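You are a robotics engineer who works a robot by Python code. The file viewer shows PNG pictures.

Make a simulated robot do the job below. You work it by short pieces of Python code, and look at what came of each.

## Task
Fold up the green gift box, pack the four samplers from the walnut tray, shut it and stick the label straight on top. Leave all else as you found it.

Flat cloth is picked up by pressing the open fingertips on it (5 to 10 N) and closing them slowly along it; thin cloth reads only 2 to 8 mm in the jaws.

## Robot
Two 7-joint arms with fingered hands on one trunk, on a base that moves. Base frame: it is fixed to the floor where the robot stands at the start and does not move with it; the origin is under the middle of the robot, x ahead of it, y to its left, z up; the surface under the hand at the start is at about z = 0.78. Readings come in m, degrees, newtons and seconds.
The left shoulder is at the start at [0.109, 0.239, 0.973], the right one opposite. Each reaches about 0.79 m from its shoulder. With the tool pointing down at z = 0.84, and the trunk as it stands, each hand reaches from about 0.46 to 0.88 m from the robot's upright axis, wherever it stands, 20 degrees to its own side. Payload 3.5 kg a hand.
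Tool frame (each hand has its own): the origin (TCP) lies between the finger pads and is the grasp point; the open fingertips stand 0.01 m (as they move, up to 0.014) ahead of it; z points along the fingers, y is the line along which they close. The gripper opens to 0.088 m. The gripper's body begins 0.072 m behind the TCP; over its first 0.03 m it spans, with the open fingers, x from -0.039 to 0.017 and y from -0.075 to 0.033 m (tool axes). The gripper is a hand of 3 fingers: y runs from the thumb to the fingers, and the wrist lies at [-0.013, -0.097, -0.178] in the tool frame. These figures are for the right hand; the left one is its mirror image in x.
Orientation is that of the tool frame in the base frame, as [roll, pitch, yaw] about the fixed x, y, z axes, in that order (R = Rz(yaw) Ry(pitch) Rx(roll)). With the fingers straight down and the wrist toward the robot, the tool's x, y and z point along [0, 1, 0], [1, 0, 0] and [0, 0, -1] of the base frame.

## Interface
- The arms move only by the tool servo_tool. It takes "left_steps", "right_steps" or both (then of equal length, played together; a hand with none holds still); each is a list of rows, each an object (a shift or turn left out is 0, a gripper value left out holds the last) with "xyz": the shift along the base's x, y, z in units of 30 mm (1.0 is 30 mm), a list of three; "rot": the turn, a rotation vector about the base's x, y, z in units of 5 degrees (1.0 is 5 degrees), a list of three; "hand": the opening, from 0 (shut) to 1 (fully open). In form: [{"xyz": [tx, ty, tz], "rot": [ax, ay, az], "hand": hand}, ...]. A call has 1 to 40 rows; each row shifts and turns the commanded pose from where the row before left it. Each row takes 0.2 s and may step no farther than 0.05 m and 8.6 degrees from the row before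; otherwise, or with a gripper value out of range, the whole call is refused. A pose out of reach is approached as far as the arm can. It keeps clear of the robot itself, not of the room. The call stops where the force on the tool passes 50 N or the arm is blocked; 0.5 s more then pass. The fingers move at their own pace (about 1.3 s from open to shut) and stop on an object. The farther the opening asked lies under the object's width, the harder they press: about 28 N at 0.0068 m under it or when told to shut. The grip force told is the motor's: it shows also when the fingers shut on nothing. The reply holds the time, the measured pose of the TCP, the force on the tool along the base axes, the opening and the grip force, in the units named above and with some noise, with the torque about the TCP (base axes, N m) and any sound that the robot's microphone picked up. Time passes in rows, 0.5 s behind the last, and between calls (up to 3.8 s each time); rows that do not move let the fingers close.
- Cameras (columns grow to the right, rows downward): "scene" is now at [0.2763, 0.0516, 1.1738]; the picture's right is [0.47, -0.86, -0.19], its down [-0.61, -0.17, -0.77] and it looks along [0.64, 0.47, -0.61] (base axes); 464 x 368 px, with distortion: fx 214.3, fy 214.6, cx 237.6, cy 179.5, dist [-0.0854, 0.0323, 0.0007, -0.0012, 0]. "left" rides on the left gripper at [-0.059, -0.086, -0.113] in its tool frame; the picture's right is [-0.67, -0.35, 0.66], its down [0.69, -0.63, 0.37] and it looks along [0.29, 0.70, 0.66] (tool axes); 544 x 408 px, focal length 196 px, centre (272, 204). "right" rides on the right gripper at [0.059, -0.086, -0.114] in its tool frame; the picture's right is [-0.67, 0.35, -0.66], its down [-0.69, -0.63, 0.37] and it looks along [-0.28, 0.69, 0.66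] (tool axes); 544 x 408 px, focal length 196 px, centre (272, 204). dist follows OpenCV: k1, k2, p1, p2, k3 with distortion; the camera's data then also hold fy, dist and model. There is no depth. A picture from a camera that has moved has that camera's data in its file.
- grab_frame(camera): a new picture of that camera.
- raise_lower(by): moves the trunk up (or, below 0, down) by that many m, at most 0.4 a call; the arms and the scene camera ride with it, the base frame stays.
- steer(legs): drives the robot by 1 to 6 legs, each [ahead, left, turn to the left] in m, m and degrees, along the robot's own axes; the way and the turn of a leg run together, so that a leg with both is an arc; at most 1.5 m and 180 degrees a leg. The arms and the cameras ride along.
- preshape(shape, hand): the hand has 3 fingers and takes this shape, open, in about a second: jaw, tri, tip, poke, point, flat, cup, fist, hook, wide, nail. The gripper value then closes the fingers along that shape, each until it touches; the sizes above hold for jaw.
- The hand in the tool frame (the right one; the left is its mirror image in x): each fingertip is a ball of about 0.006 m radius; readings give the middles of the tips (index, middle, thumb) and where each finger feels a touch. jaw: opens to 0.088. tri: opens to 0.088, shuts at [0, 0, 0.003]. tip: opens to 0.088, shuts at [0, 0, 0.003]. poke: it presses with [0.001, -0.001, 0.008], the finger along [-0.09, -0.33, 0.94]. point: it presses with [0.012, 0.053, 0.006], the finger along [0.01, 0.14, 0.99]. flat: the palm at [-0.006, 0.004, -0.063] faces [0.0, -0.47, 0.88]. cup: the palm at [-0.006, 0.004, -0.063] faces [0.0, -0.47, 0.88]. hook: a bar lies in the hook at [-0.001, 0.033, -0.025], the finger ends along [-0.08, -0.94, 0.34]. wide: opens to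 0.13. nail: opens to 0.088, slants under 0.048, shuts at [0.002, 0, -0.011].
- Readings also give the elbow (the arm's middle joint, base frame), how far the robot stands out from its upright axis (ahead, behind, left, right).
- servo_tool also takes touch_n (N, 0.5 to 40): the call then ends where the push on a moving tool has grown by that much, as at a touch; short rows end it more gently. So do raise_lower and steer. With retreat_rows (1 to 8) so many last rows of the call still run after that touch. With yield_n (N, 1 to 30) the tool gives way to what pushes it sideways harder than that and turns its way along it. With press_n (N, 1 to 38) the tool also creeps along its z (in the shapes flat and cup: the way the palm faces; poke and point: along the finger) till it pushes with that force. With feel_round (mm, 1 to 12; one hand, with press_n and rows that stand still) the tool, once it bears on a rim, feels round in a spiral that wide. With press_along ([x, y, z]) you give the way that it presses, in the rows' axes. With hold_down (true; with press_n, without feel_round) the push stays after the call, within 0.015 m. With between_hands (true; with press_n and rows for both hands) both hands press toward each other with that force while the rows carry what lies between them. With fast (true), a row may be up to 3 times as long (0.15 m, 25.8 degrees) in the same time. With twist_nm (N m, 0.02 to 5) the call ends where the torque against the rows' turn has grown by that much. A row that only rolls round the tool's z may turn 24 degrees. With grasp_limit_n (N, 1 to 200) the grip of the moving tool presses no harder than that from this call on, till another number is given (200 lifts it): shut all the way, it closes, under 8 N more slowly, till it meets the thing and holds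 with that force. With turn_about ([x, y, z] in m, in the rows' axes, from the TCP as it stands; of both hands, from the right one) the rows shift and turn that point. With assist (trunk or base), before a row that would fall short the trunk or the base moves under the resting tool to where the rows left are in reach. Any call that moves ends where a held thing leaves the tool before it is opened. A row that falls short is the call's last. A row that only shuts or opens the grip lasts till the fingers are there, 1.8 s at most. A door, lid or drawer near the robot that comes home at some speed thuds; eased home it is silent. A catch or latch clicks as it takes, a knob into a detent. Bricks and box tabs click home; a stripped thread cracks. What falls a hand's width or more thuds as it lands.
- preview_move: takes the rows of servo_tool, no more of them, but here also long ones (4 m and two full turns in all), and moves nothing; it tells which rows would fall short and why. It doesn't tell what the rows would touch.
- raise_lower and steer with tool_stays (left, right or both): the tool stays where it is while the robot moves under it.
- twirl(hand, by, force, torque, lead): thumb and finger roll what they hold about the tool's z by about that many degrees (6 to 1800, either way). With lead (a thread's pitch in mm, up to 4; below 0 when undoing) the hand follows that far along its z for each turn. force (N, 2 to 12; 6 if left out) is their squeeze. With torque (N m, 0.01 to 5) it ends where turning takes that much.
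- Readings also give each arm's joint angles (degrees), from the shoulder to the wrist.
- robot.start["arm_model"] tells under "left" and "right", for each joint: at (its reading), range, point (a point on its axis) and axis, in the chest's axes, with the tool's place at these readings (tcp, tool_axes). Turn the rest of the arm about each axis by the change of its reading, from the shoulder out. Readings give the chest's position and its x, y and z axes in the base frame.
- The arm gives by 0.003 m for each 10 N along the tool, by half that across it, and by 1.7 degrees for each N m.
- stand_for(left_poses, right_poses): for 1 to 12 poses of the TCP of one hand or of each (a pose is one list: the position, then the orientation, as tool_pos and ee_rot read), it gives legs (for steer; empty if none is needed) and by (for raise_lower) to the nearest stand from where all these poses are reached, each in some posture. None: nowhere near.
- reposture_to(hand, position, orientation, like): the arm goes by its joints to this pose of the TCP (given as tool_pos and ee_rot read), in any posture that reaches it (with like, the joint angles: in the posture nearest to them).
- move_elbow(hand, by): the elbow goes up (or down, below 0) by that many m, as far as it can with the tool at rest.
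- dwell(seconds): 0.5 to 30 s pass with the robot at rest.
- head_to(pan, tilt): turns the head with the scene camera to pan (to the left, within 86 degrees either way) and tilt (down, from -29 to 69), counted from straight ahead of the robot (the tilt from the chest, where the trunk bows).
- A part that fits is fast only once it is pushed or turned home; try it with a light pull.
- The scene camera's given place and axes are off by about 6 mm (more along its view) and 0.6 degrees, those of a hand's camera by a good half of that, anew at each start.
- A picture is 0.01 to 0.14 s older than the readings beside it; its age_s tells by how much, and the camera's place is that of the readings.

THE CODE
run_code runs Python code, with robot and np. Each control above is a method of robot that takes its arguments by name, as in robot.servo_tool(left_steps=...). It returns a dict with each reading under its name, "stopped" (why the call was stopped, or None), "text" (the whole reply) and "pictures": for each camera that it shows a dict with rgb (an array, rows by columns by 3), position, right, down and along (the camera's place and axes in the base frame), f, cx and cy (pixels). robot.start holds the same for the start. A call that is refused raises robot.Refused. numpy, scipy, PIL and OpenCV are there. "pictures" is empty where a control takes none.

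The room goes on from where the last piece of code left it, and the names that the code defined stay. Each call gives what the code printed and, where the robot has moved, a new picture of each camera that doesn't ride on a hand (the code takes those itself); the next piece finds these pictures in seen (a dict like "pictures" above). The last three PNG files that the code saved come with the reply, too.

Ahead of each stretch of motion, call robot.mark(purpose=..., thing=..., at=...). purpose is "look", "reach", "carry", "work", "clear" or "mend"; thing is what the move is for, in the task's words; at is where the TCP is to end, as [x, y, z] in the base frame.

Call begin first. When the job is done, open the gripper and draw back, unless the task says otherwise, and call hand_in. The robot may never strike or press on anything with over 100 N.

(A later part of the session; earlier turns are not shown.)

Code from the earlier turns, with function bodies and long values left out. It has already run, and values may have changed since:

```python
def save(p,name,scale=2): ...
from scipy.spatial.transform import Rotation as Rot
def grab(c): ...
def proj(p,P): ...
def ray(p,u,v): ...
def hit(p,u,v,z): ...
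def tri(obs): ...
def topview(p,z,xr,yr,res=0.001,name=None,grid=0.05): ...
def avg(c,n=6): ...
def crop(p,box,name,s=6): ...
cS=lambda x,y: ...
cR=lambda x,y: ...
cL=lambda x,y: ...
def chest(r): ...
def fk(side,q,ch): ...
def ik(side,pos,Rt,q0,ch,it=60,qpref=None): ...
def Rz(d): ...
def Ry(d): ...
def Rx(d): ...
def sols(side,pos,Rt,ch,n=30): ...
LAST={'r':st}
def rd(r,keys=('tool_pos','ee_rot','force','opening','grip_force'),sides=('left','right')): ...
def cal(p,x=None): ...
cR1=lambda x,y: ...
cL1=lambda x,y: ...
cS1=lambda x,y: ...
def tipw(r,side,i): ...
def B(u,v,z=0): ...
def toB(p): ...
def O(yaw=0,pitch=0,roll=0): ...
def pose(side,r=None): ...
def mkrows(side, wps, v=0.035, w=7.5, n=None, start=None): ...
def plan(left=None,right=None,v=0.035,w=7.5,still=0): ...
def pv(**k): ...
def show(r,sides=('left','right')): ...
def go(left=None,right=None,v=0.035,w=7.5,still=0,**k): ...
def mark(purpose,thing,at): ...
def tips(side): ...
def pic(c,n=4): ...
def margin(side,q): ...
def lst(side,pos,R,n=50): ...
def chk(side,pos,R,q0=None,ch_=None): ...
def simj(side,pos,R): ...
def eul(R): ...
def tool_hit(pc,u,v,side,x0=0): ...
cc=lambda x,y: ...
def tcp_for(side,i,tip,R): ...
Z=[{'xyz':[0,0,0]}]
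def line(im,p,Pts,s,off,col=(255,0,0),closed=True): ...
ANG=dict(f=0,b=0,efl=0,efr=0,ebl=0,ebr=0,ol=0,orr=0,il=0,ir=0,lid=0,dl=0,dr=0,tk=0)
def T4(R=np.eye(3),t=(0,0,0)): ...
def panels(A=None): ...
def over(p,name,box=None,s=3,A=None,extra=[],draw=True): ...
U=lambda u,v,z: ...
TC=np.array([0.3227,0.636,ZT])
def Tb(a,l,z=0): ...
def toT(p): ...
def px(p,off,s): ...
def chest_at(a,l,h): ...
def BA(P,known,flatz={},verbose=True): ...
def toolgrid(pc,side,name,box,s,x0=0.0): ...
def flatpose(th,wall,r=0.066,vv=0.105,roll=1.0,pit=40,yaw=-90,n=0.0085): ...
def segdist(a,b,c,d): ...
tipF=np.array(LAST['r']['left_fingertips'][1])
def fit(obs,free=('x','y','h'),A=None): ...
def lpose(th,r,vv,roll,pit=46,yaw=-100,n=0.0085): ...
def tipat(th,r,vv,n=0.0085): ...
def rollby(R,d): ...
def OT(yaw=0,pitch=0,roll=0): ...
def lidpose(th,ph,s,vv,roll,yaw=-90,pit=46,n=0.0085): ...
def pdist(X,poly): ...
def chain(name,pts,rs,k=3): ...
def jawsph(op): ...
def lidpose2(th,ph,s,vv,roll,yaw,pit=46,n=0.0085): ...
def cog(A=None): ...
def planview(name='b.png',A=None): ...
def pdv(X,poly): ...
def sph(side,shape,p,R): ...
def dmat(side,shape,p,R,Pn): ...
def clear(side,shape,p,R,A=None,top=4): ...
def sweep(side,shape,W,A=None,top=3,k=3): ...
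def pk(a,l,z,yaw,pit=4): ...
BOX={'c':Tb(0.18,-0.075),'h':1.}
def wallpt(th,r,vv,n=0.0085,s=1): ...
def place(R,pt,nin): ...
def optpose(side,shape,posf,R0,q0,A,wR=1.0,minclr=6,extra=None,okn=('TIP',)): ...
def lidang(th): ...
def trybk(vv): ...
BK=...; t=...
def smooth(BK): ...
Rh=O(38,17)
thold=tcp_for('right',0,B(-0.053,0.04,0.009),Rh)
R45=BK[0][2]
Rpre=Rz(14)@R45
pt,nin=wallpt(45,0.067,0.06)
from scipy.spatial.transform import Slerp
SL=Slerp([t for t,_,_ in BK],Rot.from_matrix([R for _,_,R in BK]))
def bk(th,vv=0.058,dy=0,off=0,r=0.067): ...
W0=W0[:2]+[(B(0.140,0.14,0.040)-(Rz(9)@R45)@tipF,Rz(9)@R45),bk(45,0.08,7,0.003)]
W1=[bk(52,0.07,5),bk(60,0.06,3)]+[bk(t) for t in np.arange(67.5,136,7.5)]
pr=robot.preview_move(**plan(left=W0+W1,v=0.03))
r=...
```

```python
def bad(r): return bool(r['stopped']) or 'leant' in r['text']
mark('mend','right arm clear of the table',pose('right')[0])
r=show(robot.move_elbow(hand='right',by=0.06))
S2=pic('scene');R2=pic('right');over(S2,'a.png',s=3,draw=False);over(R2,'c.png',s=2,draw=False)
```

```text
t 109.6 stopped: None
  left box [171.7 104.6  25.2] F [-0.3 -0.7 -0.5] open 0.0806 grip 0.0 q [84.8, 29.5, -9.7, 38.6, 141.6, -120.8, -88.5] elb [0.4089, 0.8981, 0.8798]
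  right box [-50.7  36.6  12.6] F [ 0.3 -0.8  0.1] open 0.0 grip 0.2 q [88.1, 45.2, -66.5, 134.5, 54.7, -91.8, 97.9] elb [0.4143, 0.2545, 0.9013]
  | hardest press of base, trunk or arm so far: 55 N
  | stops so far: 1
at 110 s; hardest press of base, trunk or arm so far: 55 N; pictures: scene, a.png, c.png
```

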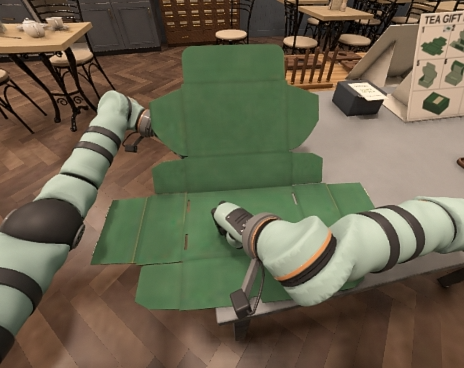

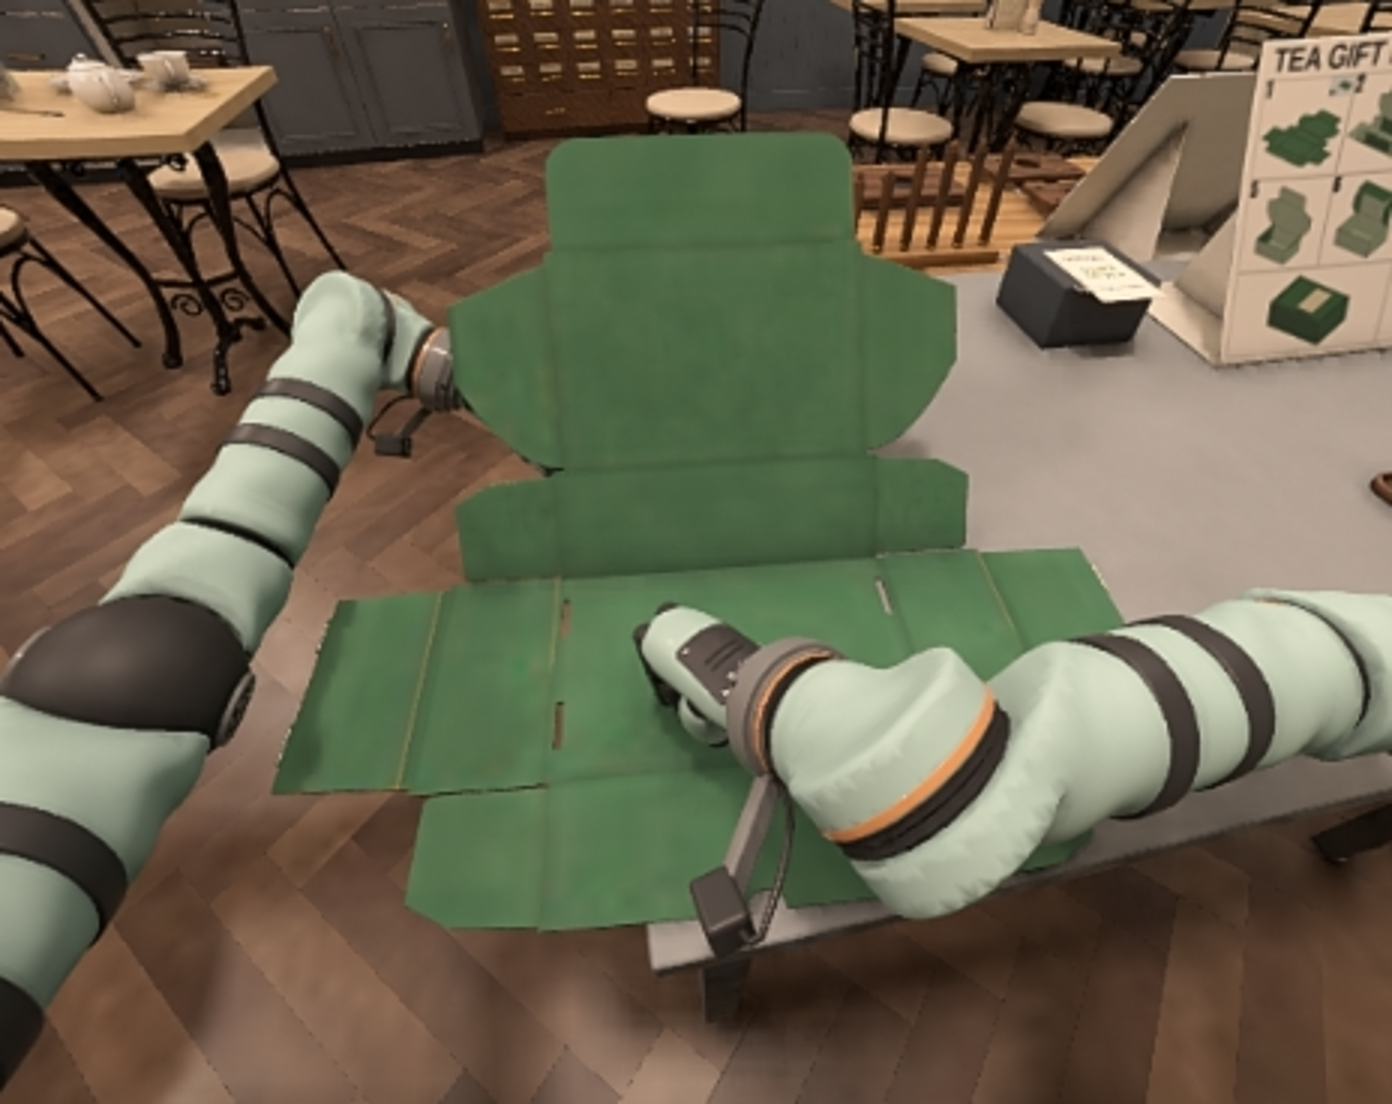

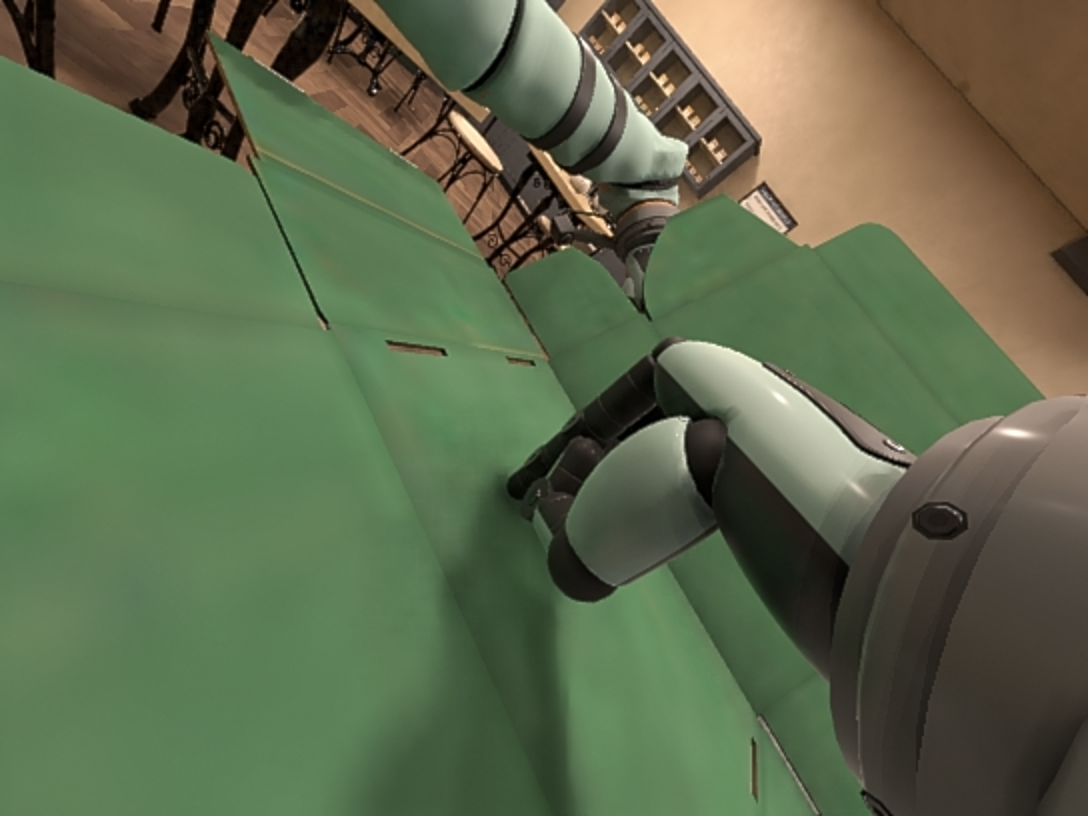

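```python
print(LAST['r']['left_fingertips'],LAST['r']['right_fingertips'])
s_=px(S2,(0,0),3); r_=px(R2,(0,0),2)
fit([s_(546,786,'base',1),s_(560,576,'base',2),s_(877,555,'base',3),s_(273,794,'il',1),s_(338,601,'il',2),s_(1080,549,'ir',2),s_(540,930,'f',2),s_(405,904,'efl',2),
     s_(563,470,'lid',3),s_(868,453,'lid',0),s_(449,308,'dl',4),s_(956,286,'dr',4),s_(457,507,'ebl',2),s_(700,134,'tk',(1,2)),
     r_(548,360,'base',2),r_(326,328,'base',1),r_(758,716,'base',3),r_(572,248,'ebl',2),r_(724,195,'dl',4),r_(210,35,'il',1)],free=('x','y','h','b','lid','tk'),A={'b':58})
print(toT(BOX['c']),tips('right'),tips('left'),toT(cog()[0]))
```

```text
[[-0.0101, 0.0798, -0.0202], [0.009, 0.0864, -0.013], [-0.0337, 0.0468, -0.0382]] [[0.0021, -0.0002, 0.0013], [-0.0083, -0.0035, -0.0393], [0.0054, -0.003, -0.0353]]
{'x': 501.7, 'y': 599.0, 'h': 6.2, 'b': 55.9, 'lid': -1.5, 'tk': -2.3} res [0.4 1.3 0.5 0.6 0.7 0.3 1.1 1.2 1.5 1.1 0.9 0.6 1.  0.  1.4 1.3 1.2 0.7 1.  1.7]
[ 0.1674 -0.0734  0.    ] [[-31.2  45.3  11.3]
 [-38.8  28.4  49. ]
 [-44.8  40.8  45.3]] [[124.2  64.3  53.6]
 [132.1  47.2  63.8]
 [131.1 106.   40.1]] [ 0.2206 -0.0788  0.0522]
at 110 s; hardest press of base, trunk or arm so far: 55 N; pictures: none, as the robot has not moved
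```

```python
tipF=np.array(LAST['r']['left_fingertips'][1]);tipI=np.array(LAST['r']['left_fingertips'][0])
p,Rh=pose('right'); thold=B(-0.053,0.04,0.009)-Rh@np.array([0.001,0.002,0.003])
W1=[bk(t,0.056,3) for t in np.arange(60,136,7.5)]
pr=robot.preview_move(**plan(left=W1,v=0.03));print(pr['text'])
mark('work','green gift box, hold the base',thold)
r=go(right=[(p+[0,0,0.005]+U(-0.004,0,0),None),(thold+[0,0,0.005],None)],v=0.02)
if not bad(r) and r['right_elbow'][2]>0.875:
    r=show(robot.servo_tool(right_steps=[{'xyz':[0,0,-0.08]}]*2+Z*2,press_n=14,press_along=[0,0,-1],hold_down=True)); print(tips('right'))
```

```text
every row is in reach
left fingertips at the last pose, as now bent (base frame): [[0.532, 0.677, 0.832], [0.536, 0.658, 0.841], [0.542, 0.72, 0.828]]
t 111.2 stopped: None
  left box [196.8  92.1  24.5] F [-0.9  0.1 -0.4] open 0.0806 grip 0.1 q [84.8, 29.5, -9.7, 38.5, 141.6, -120.8, -88.6] elb [0.4089, 0.8981, 0.8798]
  right box [-55.6  38.2  14.7] F [-0.  -1.  -0.3] open 0.0 grip 0.0 q [87.6, 45.3, -66.6, 139.7, 56.4, -97.6, 102.5] elb [0.4122, 0.2551, 0.9049]
  | right joints allow a turn about the tool's z of: [40.0, -310.0]
  | hardest press of base, trunk or arm so far: 55 N
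  | stops so far: 1
t 112.5 stopped: None
  left box [195.8  90.8  23.7] F [-0.7 -0.5 -0.6] open 0.0806 grip 0.0 q [85.0, 29.4, -9.7, 37.8, 141.5, -120.8, -89.0] elb [0.4108, 0.8955, 0.883]
  right box [-55.3  38.   10.7] F [-0.1 -1.7 18.4] open 0.0 grip 0.0 q [86.3, 45.2, -66.9, 139.5, 54.2, -96.7, 101.8] elb [0.409, 0.2527, 0.8981]
  | left_mean force: [0.42, 0.17, -0.51]
  | right_mean force: [-0.38, -2.28, 19.07]
  | right_still pressing with: 14
  | right_touch: [[0.0045, 0.0028, 0.0089], -, -]
  | right joints allow a turn about the tool's z of: [40.0, -310.0]
  | hardest press of base, trunk or arm so far: 55 N
  | stops so far: 1
[[-55.1  40.3   8.1]
 [-63.9  22.7  47. ]
 [-69.9  35.1  43.3]]
at 113 s; hardest press of base, trunk or arm so far: 55 N; pictures: scene
```

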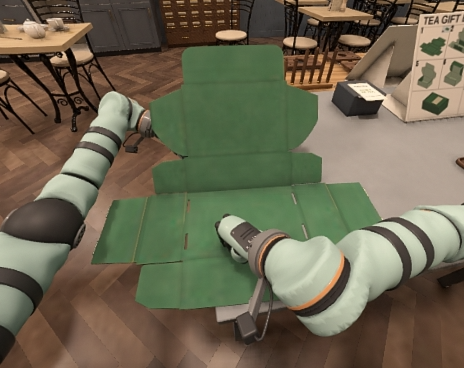

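```python
mark('work','green gift box, back wall',W1[-1][0])
r=go(left=W1,v=0.008,w=7,still=2); print(tips('left'),tips('right'))
A={'b':135,'lid':0}
S2=pic('scene');R2=pic('right');L2=pic('left');over(S2,'a.png',s=3,A=A);over(R2,'c.png',s=2,A=A);over(L2,'b.png',s=2,A=A)
```

```text
t 116.8 stopped: None
  left box [120.7  93.4  52.4] F [ 0.8 -0.7  1.2] open 0.0806 grip 0.1 q [71.4, 36.7, -11.7, 80.3, 138.2, -117.0, -80.9] elb [0.373, 0.9522, 0.8325]
  right box [-55.5  38.1  10.4] F [ 0.3 -1.9 12.4] open 0.0 grip 0.0 q [86.4, 45.3, -66.9, 139.5, 54.4, -96.7, 101.9] elb [0.409, 0.2527, 0.8981]
  | left_mean force: [2.17, 0.22, 0.97]
  | left_touch: [[-0.0141, 0.0895, -0.0231], -, -]
  | right_mean force: [-0.59, -0.58, 13.52]
  | right_still pressing with: 14
  | right_touch: [[0.0039, 0.0022, 0.0082], -, -]
  | left joints allow a turn about the tool's z of: [130.0, -180.0]
  | hardest press of base, trunk or arm so far: 55 N
  | stops so far: 1
[[ 36.8  76.   58.2]
 [ 42.4  54.9  64. ]
 [ 55.3 115.9  50.3]] [[-55.6  40.1   7.2]
 [-64.1  22.9  46.7]
 [-70.1  35.3  43. ]]
at 117 s; hardest press of base, trunk or arm so far: 55 N; pictures: scene, a.png, c.png, b.png
```

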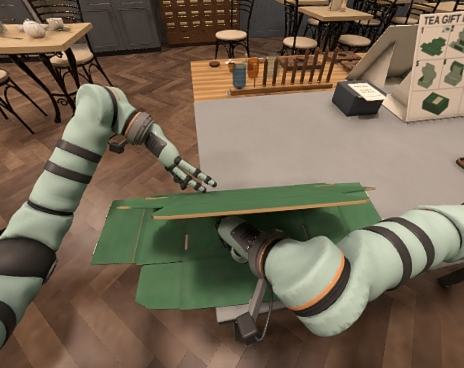

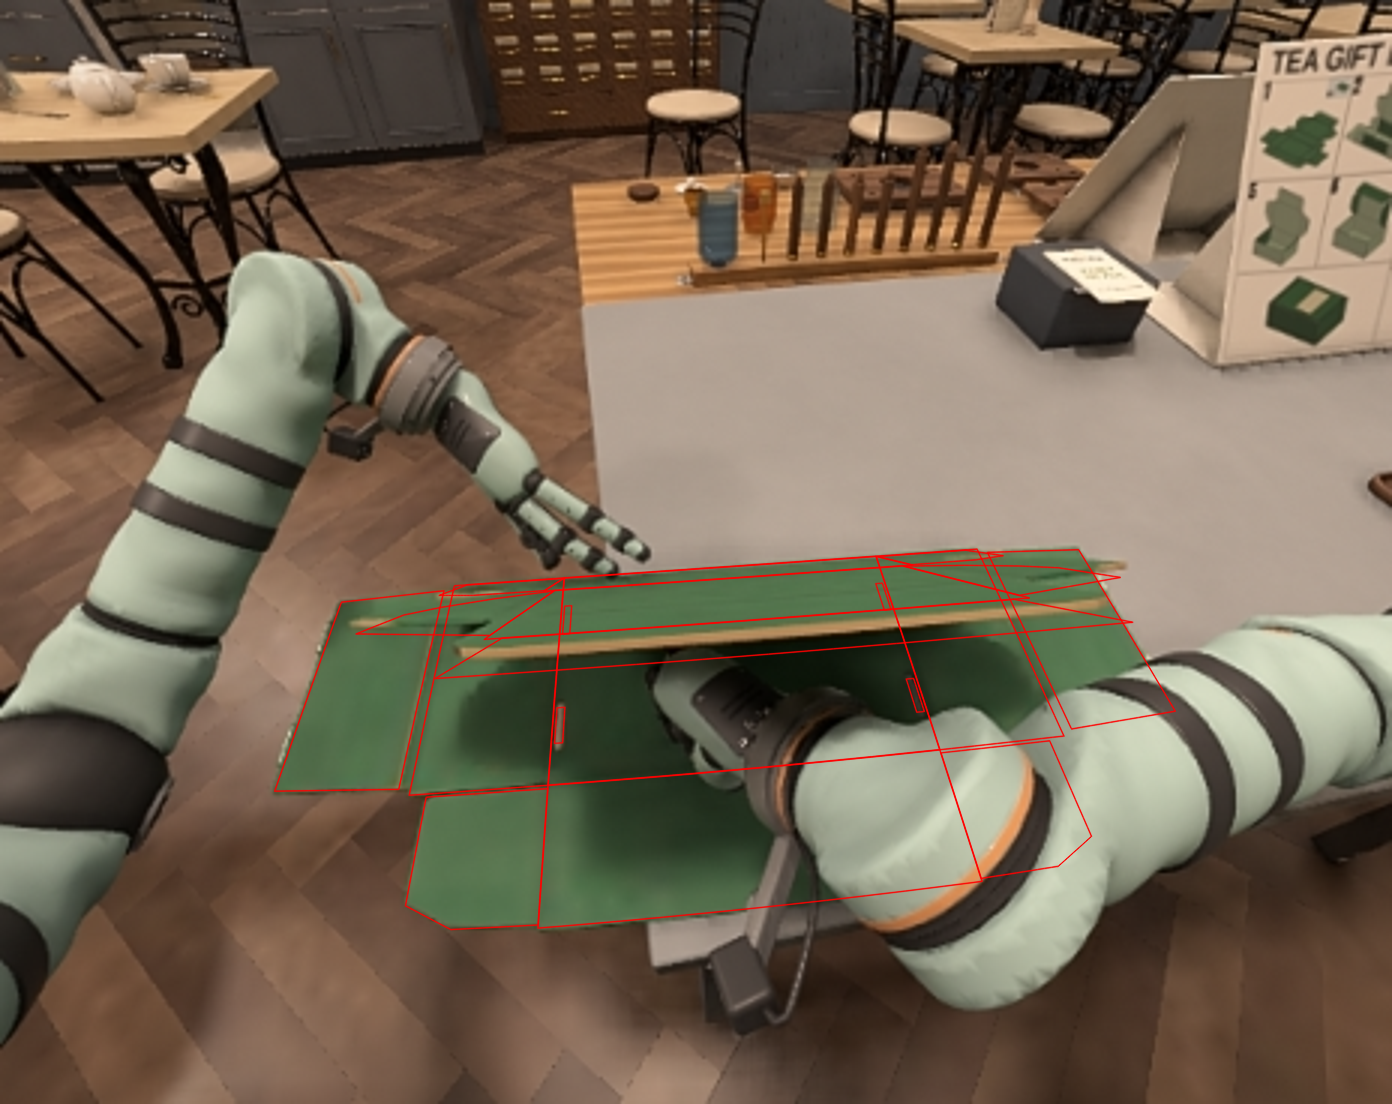

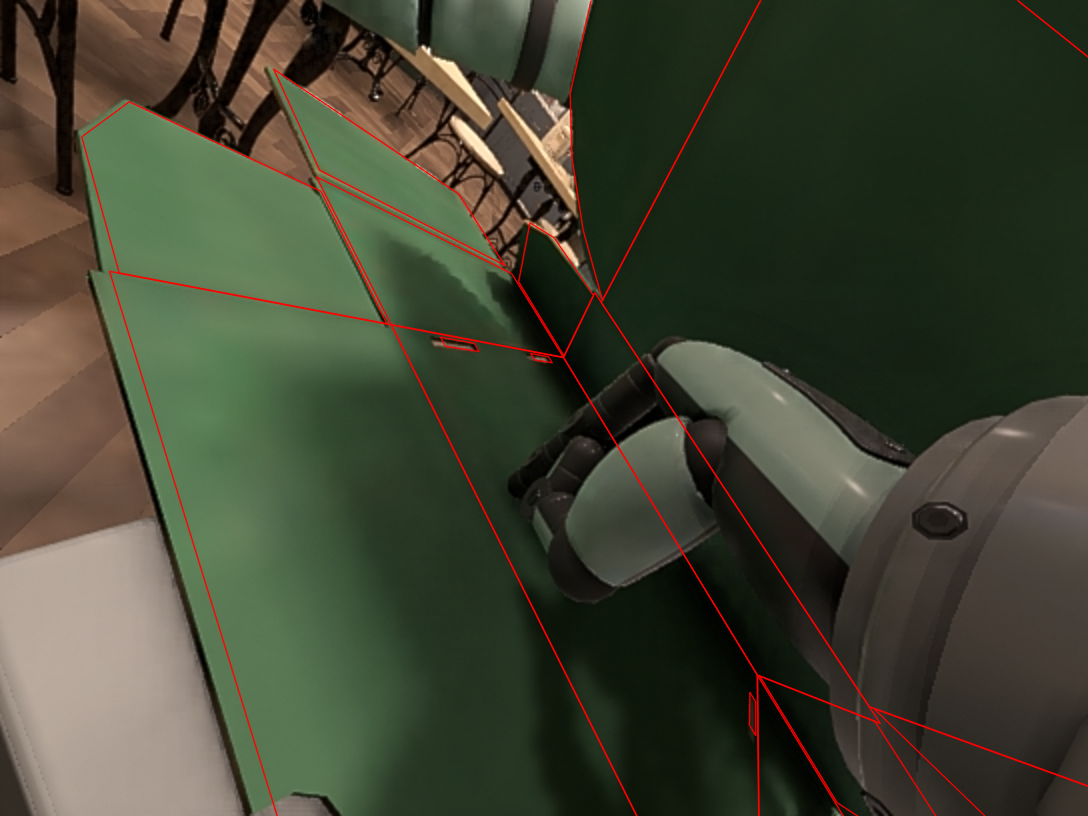

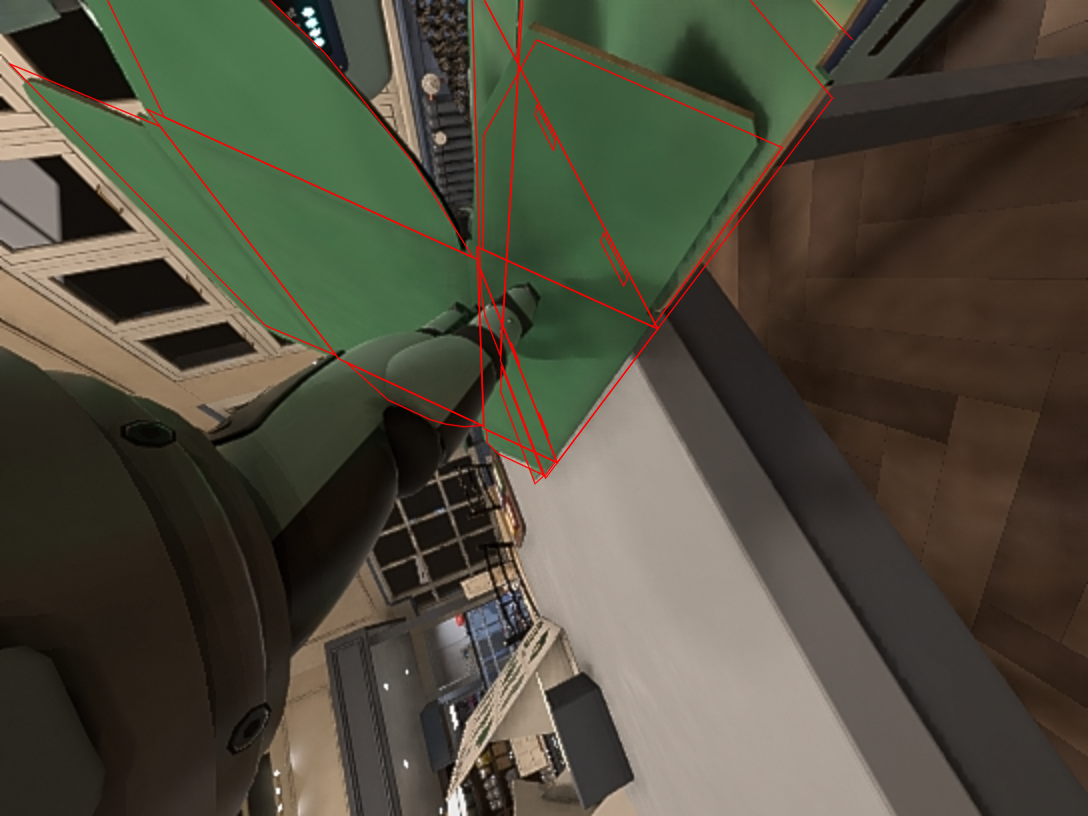

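```python
W2=[bk(t,0.05,3,r=0.063) for t in (142,149,156,162,168)]
for t,(p,R) in zip((142,149,156,162,168),W2): print(t,clear('left','flat',p,R,{'b':t,'lid':min(0,(138-t)*1.4)},5))
mark('work','green gift box, back wall',W2[-1][0])
r=go(left=W2,v=0.006,w=7,still=3); print(tips('left'),tips('right'))
A={'b':166,'lid':-35}
S2=pic('scene');R2=pic('right');L2=pic('left');over(S2,'a.png',s=3,A=A);over(R2,'c.png',s=2,A=A);over(L2,'b.png',s=2,A=A)
```

```text
142 idxTIP-b:2 thbTIP-b:9 idx0-b:10 midTIP-b:10 thbTIP-ebl:11
149 idxTIP-b:2 thbTIP-b:9 idx0-b:10 midTIP-b:10 idxTIP-lid:11
156 idxTIP-b:2 thbTIP-b:9 idxTIP-lid:10 idx0-b:10 midTIP-b:10
162 idxTIP-b:3 thbTIP-b:9 idxTIP-lid:10 midTIP-b:10 idx0-b:10
168 idxTIP-b:3 thbTIP-b:8 idxTIP-lid:9 thbTIP-ebl:10 midTIP-b:10
t 119.3 stopped: None
  left box [101.6  86.4  37.6] F [17.9  4.2 25.6] open 0.0806 grip 0.0 q [72.8, 37.9, -17.4, 83.7, 138.2, -119.6, -78.0] elb [0.3756, 0.9507, 0.8394]
  right box [-58.4  39.6   9.7] F [-4.6 -1.1 11.4] open 0.0 grip 0.0 q [86.4, 45.2, -66.9, 139.6, 54.8, -96.7, 101.9] elb [0.409, 0.2527, 0.8981]
  | left_mean force: [18.03, 8.66, 27.2]
  | left_touch: [[-0.002, 0.0868, -0.0217], [0.0078, 0.0953, -0.0152], -]
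  | right_mean force: [-4.66, -3.16, 15.01]
  | right_still pressing with: 14
  | right_touch: [[0.0041, 0.0011, 0.0081], -, -]
  | left joints allow a turn about the tool's z of: [130.0, -170.0]
  | hardest press of base, trunk or arm so far: 55 N
  | stops so far: 1
[[ 20.2  66.5  44.5]
 [ 19.4  51.6  46.4]
 [ 36.6 114.3  37.6]] [[-60.6  40.4   7. ]
 [-66.9  24.4  46.1]
 [-72.5  36.5  41.7]]
at 119 s; hardest press of base, trunk or arm so far: 55 N; pictures: scene, a.png, c.png, b.png
```

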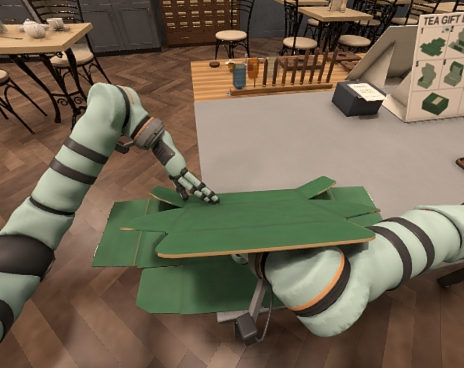

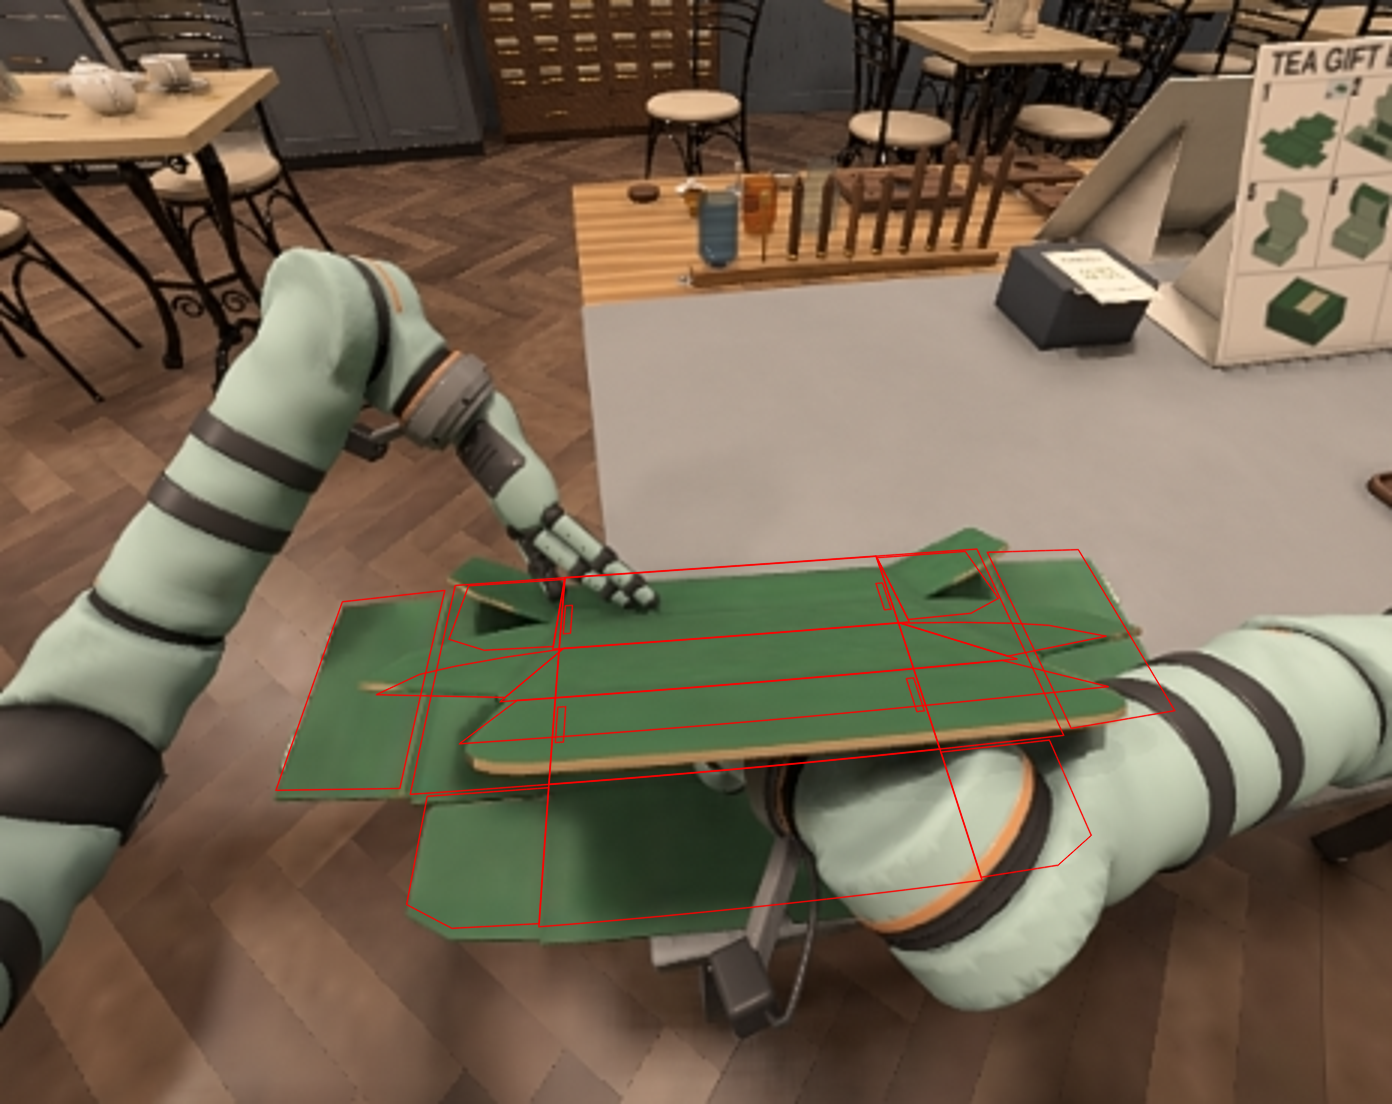

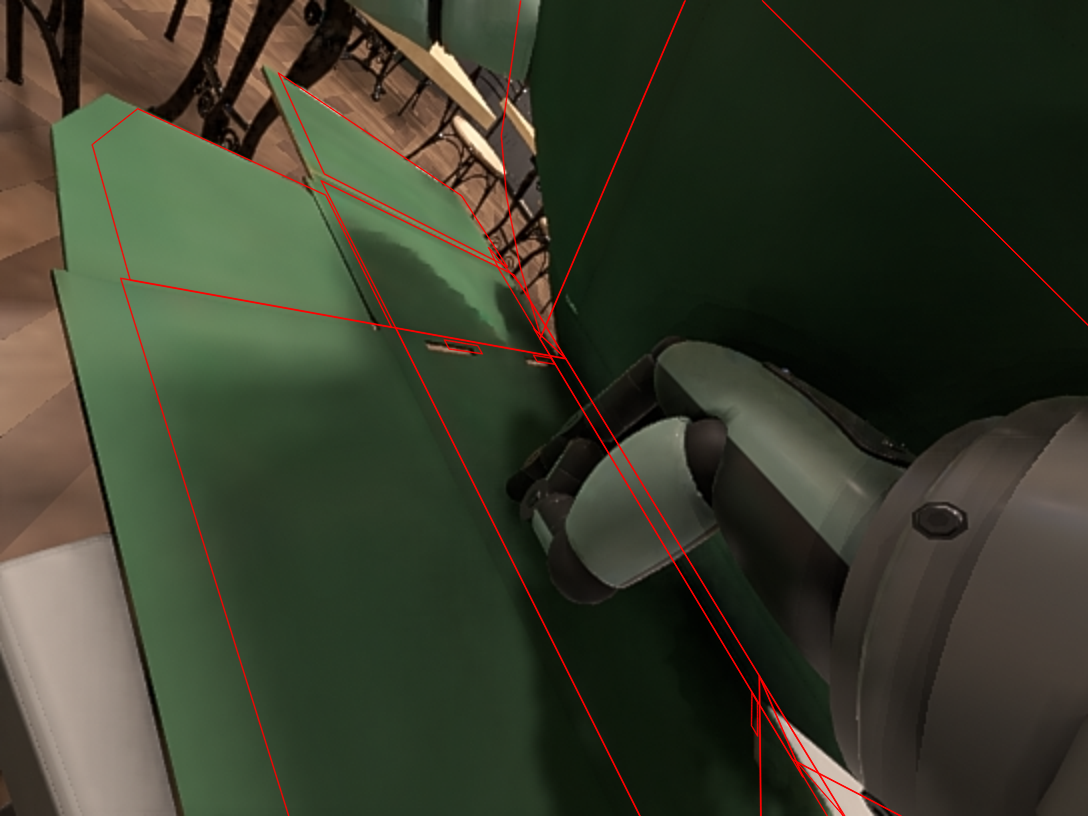

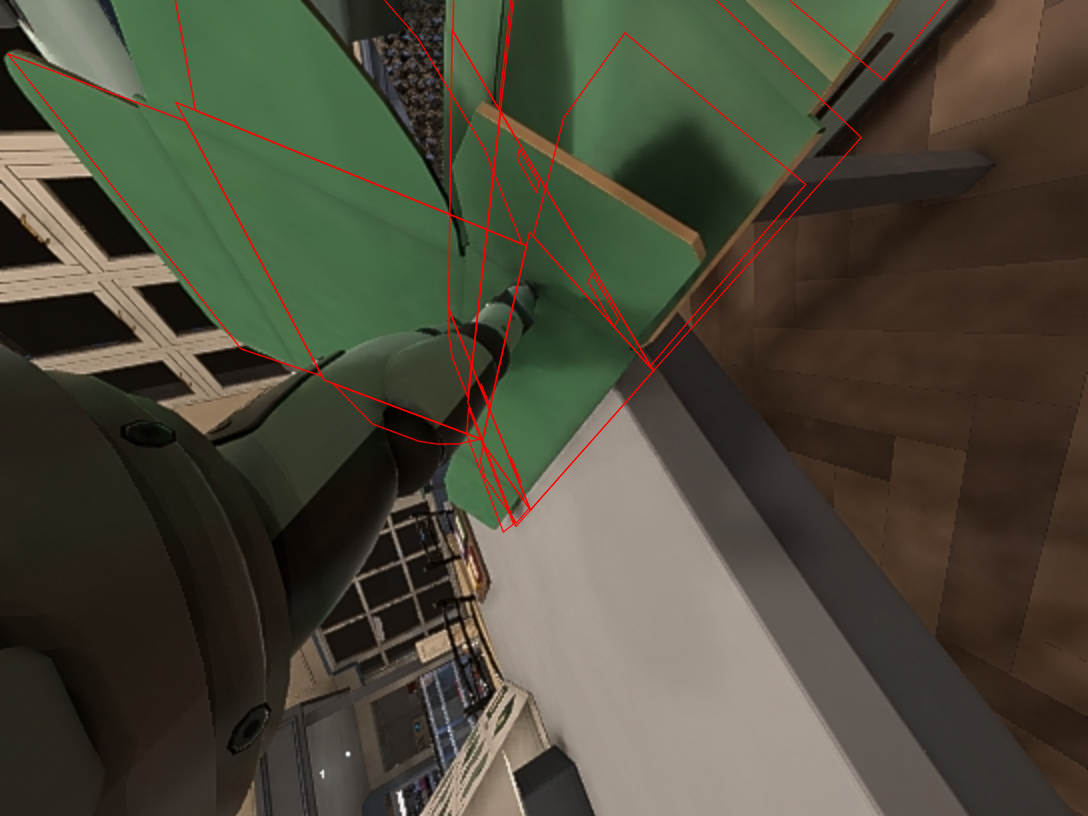

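```python
BOX['c']=B(-0.004,0)
W3=[bk(t,0.052,3,r=0.064) for t in (155,142,130)]+[bk(t,0.058,3) for t in (118,106,94,82,70,60)]
mark('clear','green gift box, back wall',W3[-1][0])
r=go(left=W3,v=0.008,w=7,still=5); print(tips('left'),tips('right'))
A={'b':70,'lid':0}
S2=pic('scene');R2=pic('right');L2=pic('left');over(S2,'a.png',s=3,A=A);over(R2,'c.png',s=2,A=A);over(L2,'b.png',s=2,A=A)
```

```text
t 123.9 stopped: None
  left box [176.8 104.9   1.1] F [ 0.2 -0.4  0. ] open 0.0001 grip 0.1 q [70.3, 31.9, -7.0, 60.9, 135.1, -108.2, -83.7] elb [0.3711, 0.9309, 0.8201]
  right box [-52.   39.2   8.9] F [-1.9 -2.6 14.8] open 0.0 grip 0.0 q [86.2, 45.1, -67.0, 139.5, 54.1, -96.8, 101.9] elb [0.4085, 0.2542, 0.895]
  | left_mean force: [-0.15, -0.01, 0.09]
  | right_mean force: [-2.64, -2.18, 14.66]
  | right_still pressing with: 14
  | right_touch: [[0.0029, 0.0052, 0.0088], -, -]
  | left joints allow a turn about the tool's z of: [140.0, -180.0]
  | hardest press of base, trunk or arm so far: 55 N
  | stops so far: 1
[[107.7  68.2  32.8]
 [115.6  53.3  44.5]
 [108.3 111.1  17.9]] [[-49.4  42.3   7. ]
 [-60.6  23.9  45.2]
 [-66.5  35.5  40.7]]
at 124 s; hardest press of base, trunk or arm so far: 55 N; pictures: scene, a.png, c.png, b.png
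```

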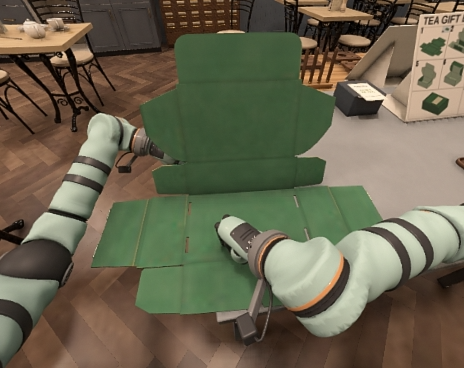

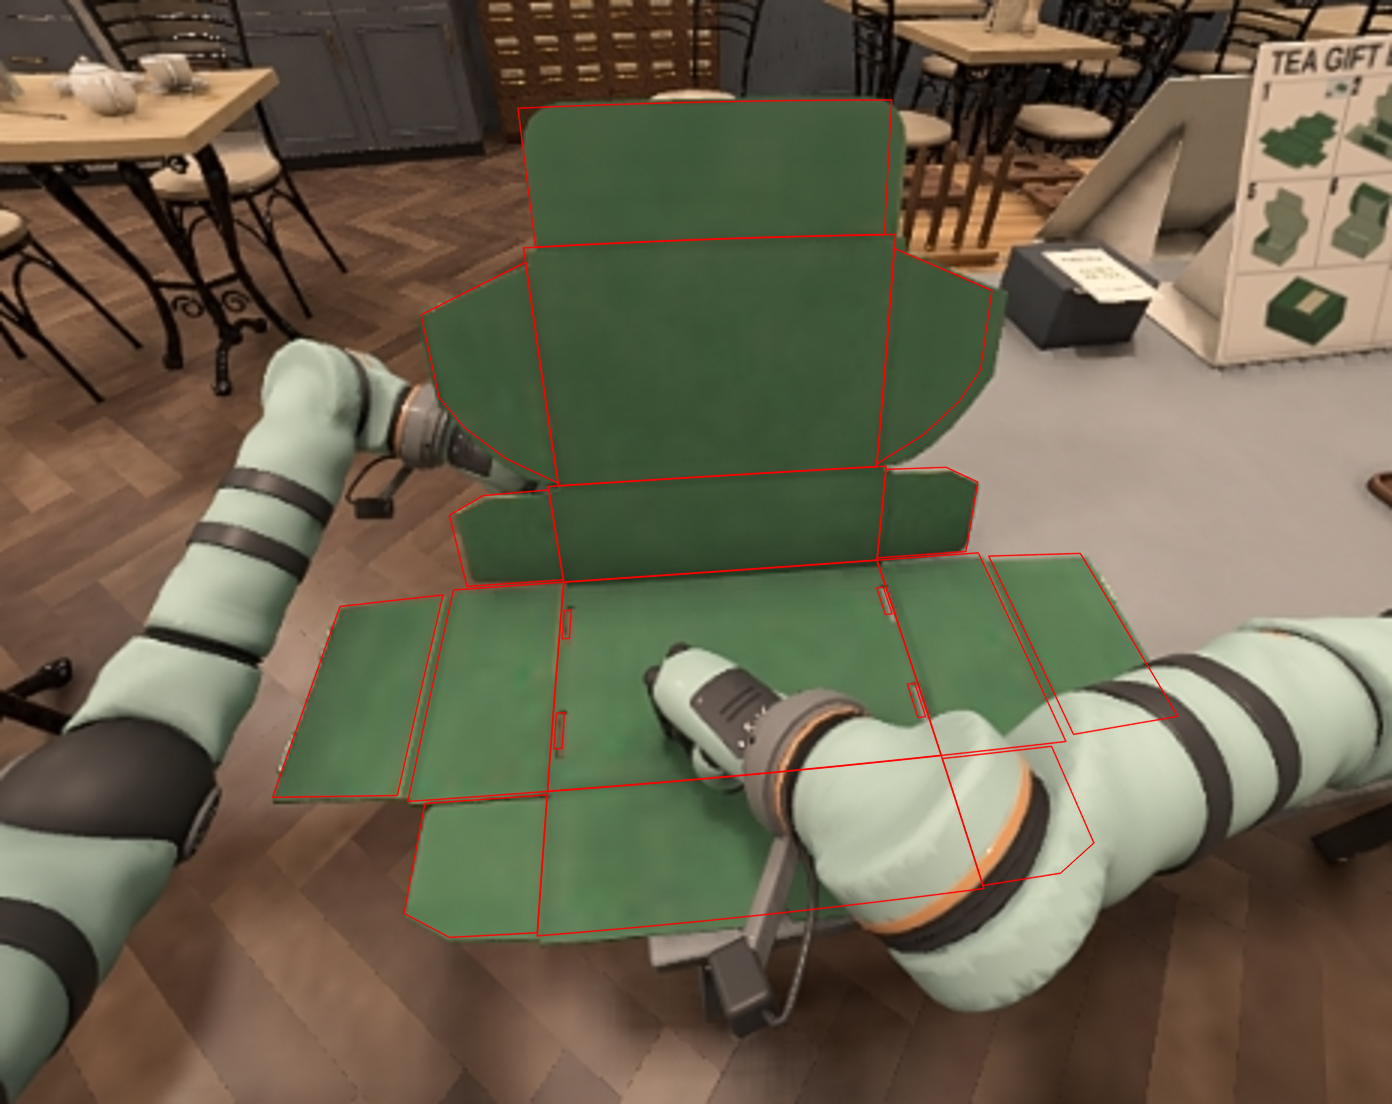

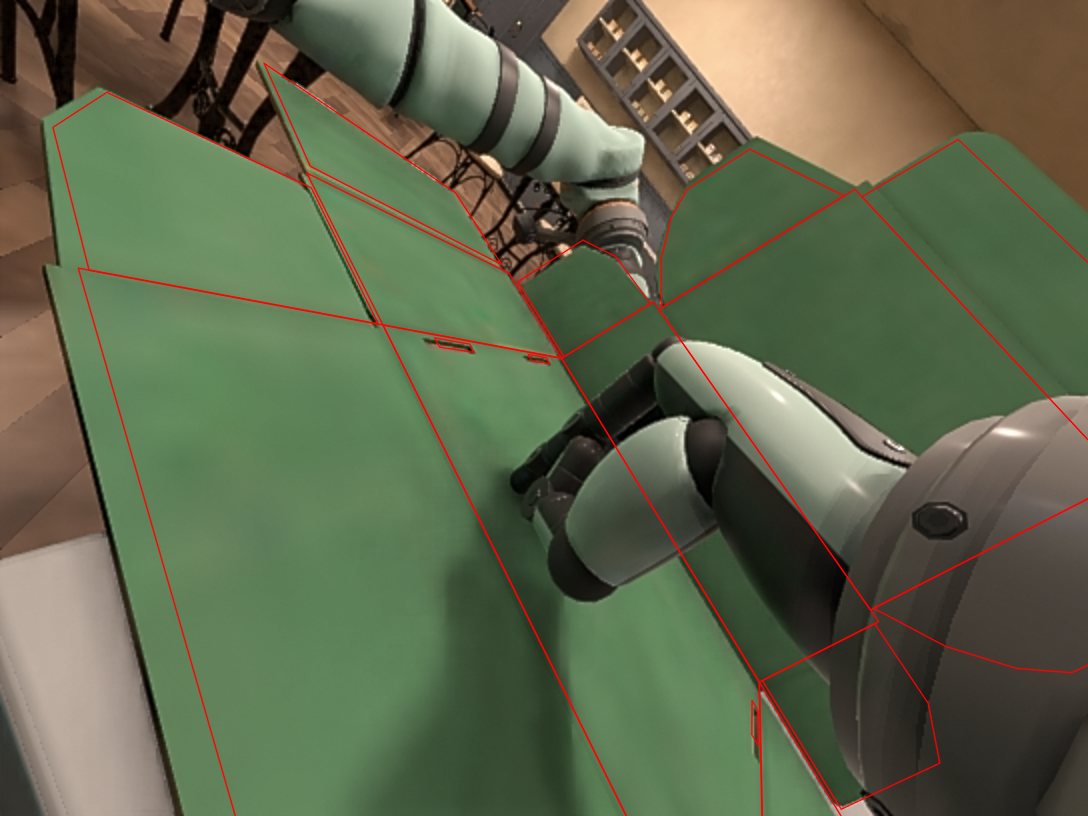

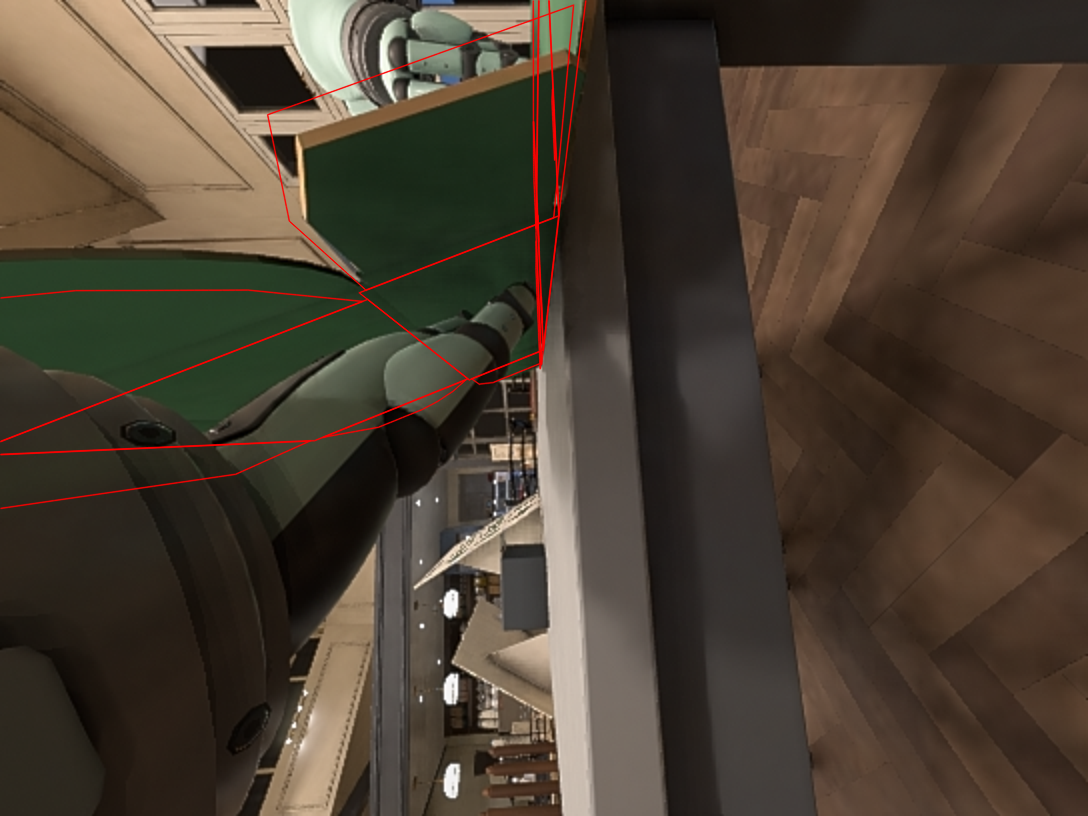

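```python
BOX['c']=B(-0.002,0); ANG.update(b=71,lid=3,tk=0)
print(LAST['r']['left_fingertips'],toB(TC))
tipF=np.array([0.0091,0.0887,-0.0165]);tipI=np.array([-0.0094,0.0816,-0.0209])
ch=chest(LAST['r'])
R=O(-78,46); q=np.array([22,40,0,120,130,-90,-40.]); FR=[]
for th,vv in [(0,0.092),(20,0.09),(40,0.08),(60,0.07),(80,0.062),(100,0.058),(120,0.055),(138,0.055)]:
    pt,nin=wallpt(th,0.052 if th<30 else 0.058,vv,s=-1); A={'f':th}
    R0=Rz(BOX['h'])@Ry(6 if th else 0)@Rz(-BOX['h'])@R
    p,R,q,e,c=optpose('left','flat',lambda R:place(R,pt,nin),R0,q,A); FR.append((th,p,R))
    print(th,np.round(q).astype(int),round(e,3),round(c,2),'elb',np.round(toT(fk('left',q,ch)[2][3]),2),'blade',np.round(Rz(BOX['h']).T@R@[0,.8,.6],2),'palm',np.round(Rz(BOX['h']).T@R@[0,-.6,.8],2),clear('left','flat',p,R,A,4))
Rh=O(92,4); thold=B(0.03,0.035,0.009)-Rh@np.array([0.001,0.002,0.003])
print(chk('right',thold,Rh))
for f in (60,90,115,138): print(f,clear('right','poke',thold,Rh,{'f':f},8))
```

```text
[[-0.0094, 0.0811, -0.0215], [0.0089, 0.0891, -0.0167], [-0.0342, 0.0477, -0.0396]] [-0.1679  0.056   0.    ]
0 [ -1  15   3 121 133 -83 -62] 0.0 0.07 elb [-0.24  0.34 -0.09] blade [ 0.13 -0.92  0.38] palm [ 0.09 -0.37 -0.92] midTIP-f:3 mid0-f:6 idxTIP-f:7 mid0-efl:10
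20 [  1  17   1 120 138 -84 -58] 0.0 0.02 elb [-0.23  0.34 -0.09] blade [ 0.09 -0.89  0.45] palm [ 0.01 -0.45 -0.89] midTIP-f:3 mid0-f:7 mid0-efl:12 idxTIP-f:13
40 [  3  17  -2 120 140 -82 -54] 0.0 0.02 elb [-0.22  0.34 -0.1 ] blade [ 0.08 -0.86  0.5 ] palm [-0.08 -0.51 -0.86] midTIP-f:3 mid0-f:7 mid1-f:16 mid1-efl:16
60 [  6  16  -3 120 140 -79 -50] 0.0 0.01 elb [-0.2   0.33 -0.1 ] blade [ 0.09 -0.84  0.54] palm [-0.16 -0.54 -0.82] midTIP-f:3 mid0-f:6 mid1-f:13 mid1-efl:17
80 [  8  15  -5 120 139 -76 -46] 0.0 0.0 elb [-0.2   0.32 -0.11] blade [ 0.14 -0.82  0.56] palm [-0.23 -0.58 -0.78] midTIP-f:3 mid0-f:5 mid1-f:9 mid1-efl:14
100 [  4   8  -6 121 134 -68 -45] 0.0 0.05 elb [-0.22  0.29 -0.11] blade [ 0.32 -0.73  0.61] palm [-0.26 -0.68 -0.68] midTIP-f:3 mid0-f:4 mid1-f:8 mid1-efl:15
120 [ -4  -3 -10 124 122 -55 -46] 0.0 0.12 elb [-0.28  0.24 -0.1 ] blade [ 0.56 -0.58  0.59] palm [-0.23 -0.8  -0.56] midTIP-f:3 mid0-f:4 mid1-f:8 mid1-base:13
138 [-10  -8 -17 129 105 -41 -35] 0.0 0.3 elb [-0.31  0.22 -0.08] blade [ 0.76 -0.45  0.46] palm [-0.25 -0.86 -0.44] midTIP-f:3 mid0-f:4 mid1-f:7 mid1-base:10
q [ 84  36 -45  93 117 -88  -6] m 47 err 0.000 elb [-0.11 -0.3   0.1 ]
60 idxTIP-base:-0 idxTIP-table:1 idx0-base:10 idx0-table:11 flange-lid:27 wrist-lid:28 idx1-base:30 idx1-table:32
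90 idxTIP-base:-0 idxTIP-table:1 idx0-base:10 idx0-table:11 flange-lid:27 wrist-lid:28 idx1-base:30 idx1-table:32
115 idxTIP-base:-0 idxTIP-table:1 idx0-base:10 idx0-table:11 flange-lid:27 wrist-lid:28 idx1-base:30 idx1-table:32
138 idxTIP-base:-0 idxTIP-table:1 idx0-base:10 idx0-table:11 flange-lid:27 wrist-lid:28 idx1-base:30 idx1-table:32
at 124 s; hardest press of base, trunk or arm so far: 55 N; pictures: none, as the robot has not moved
```

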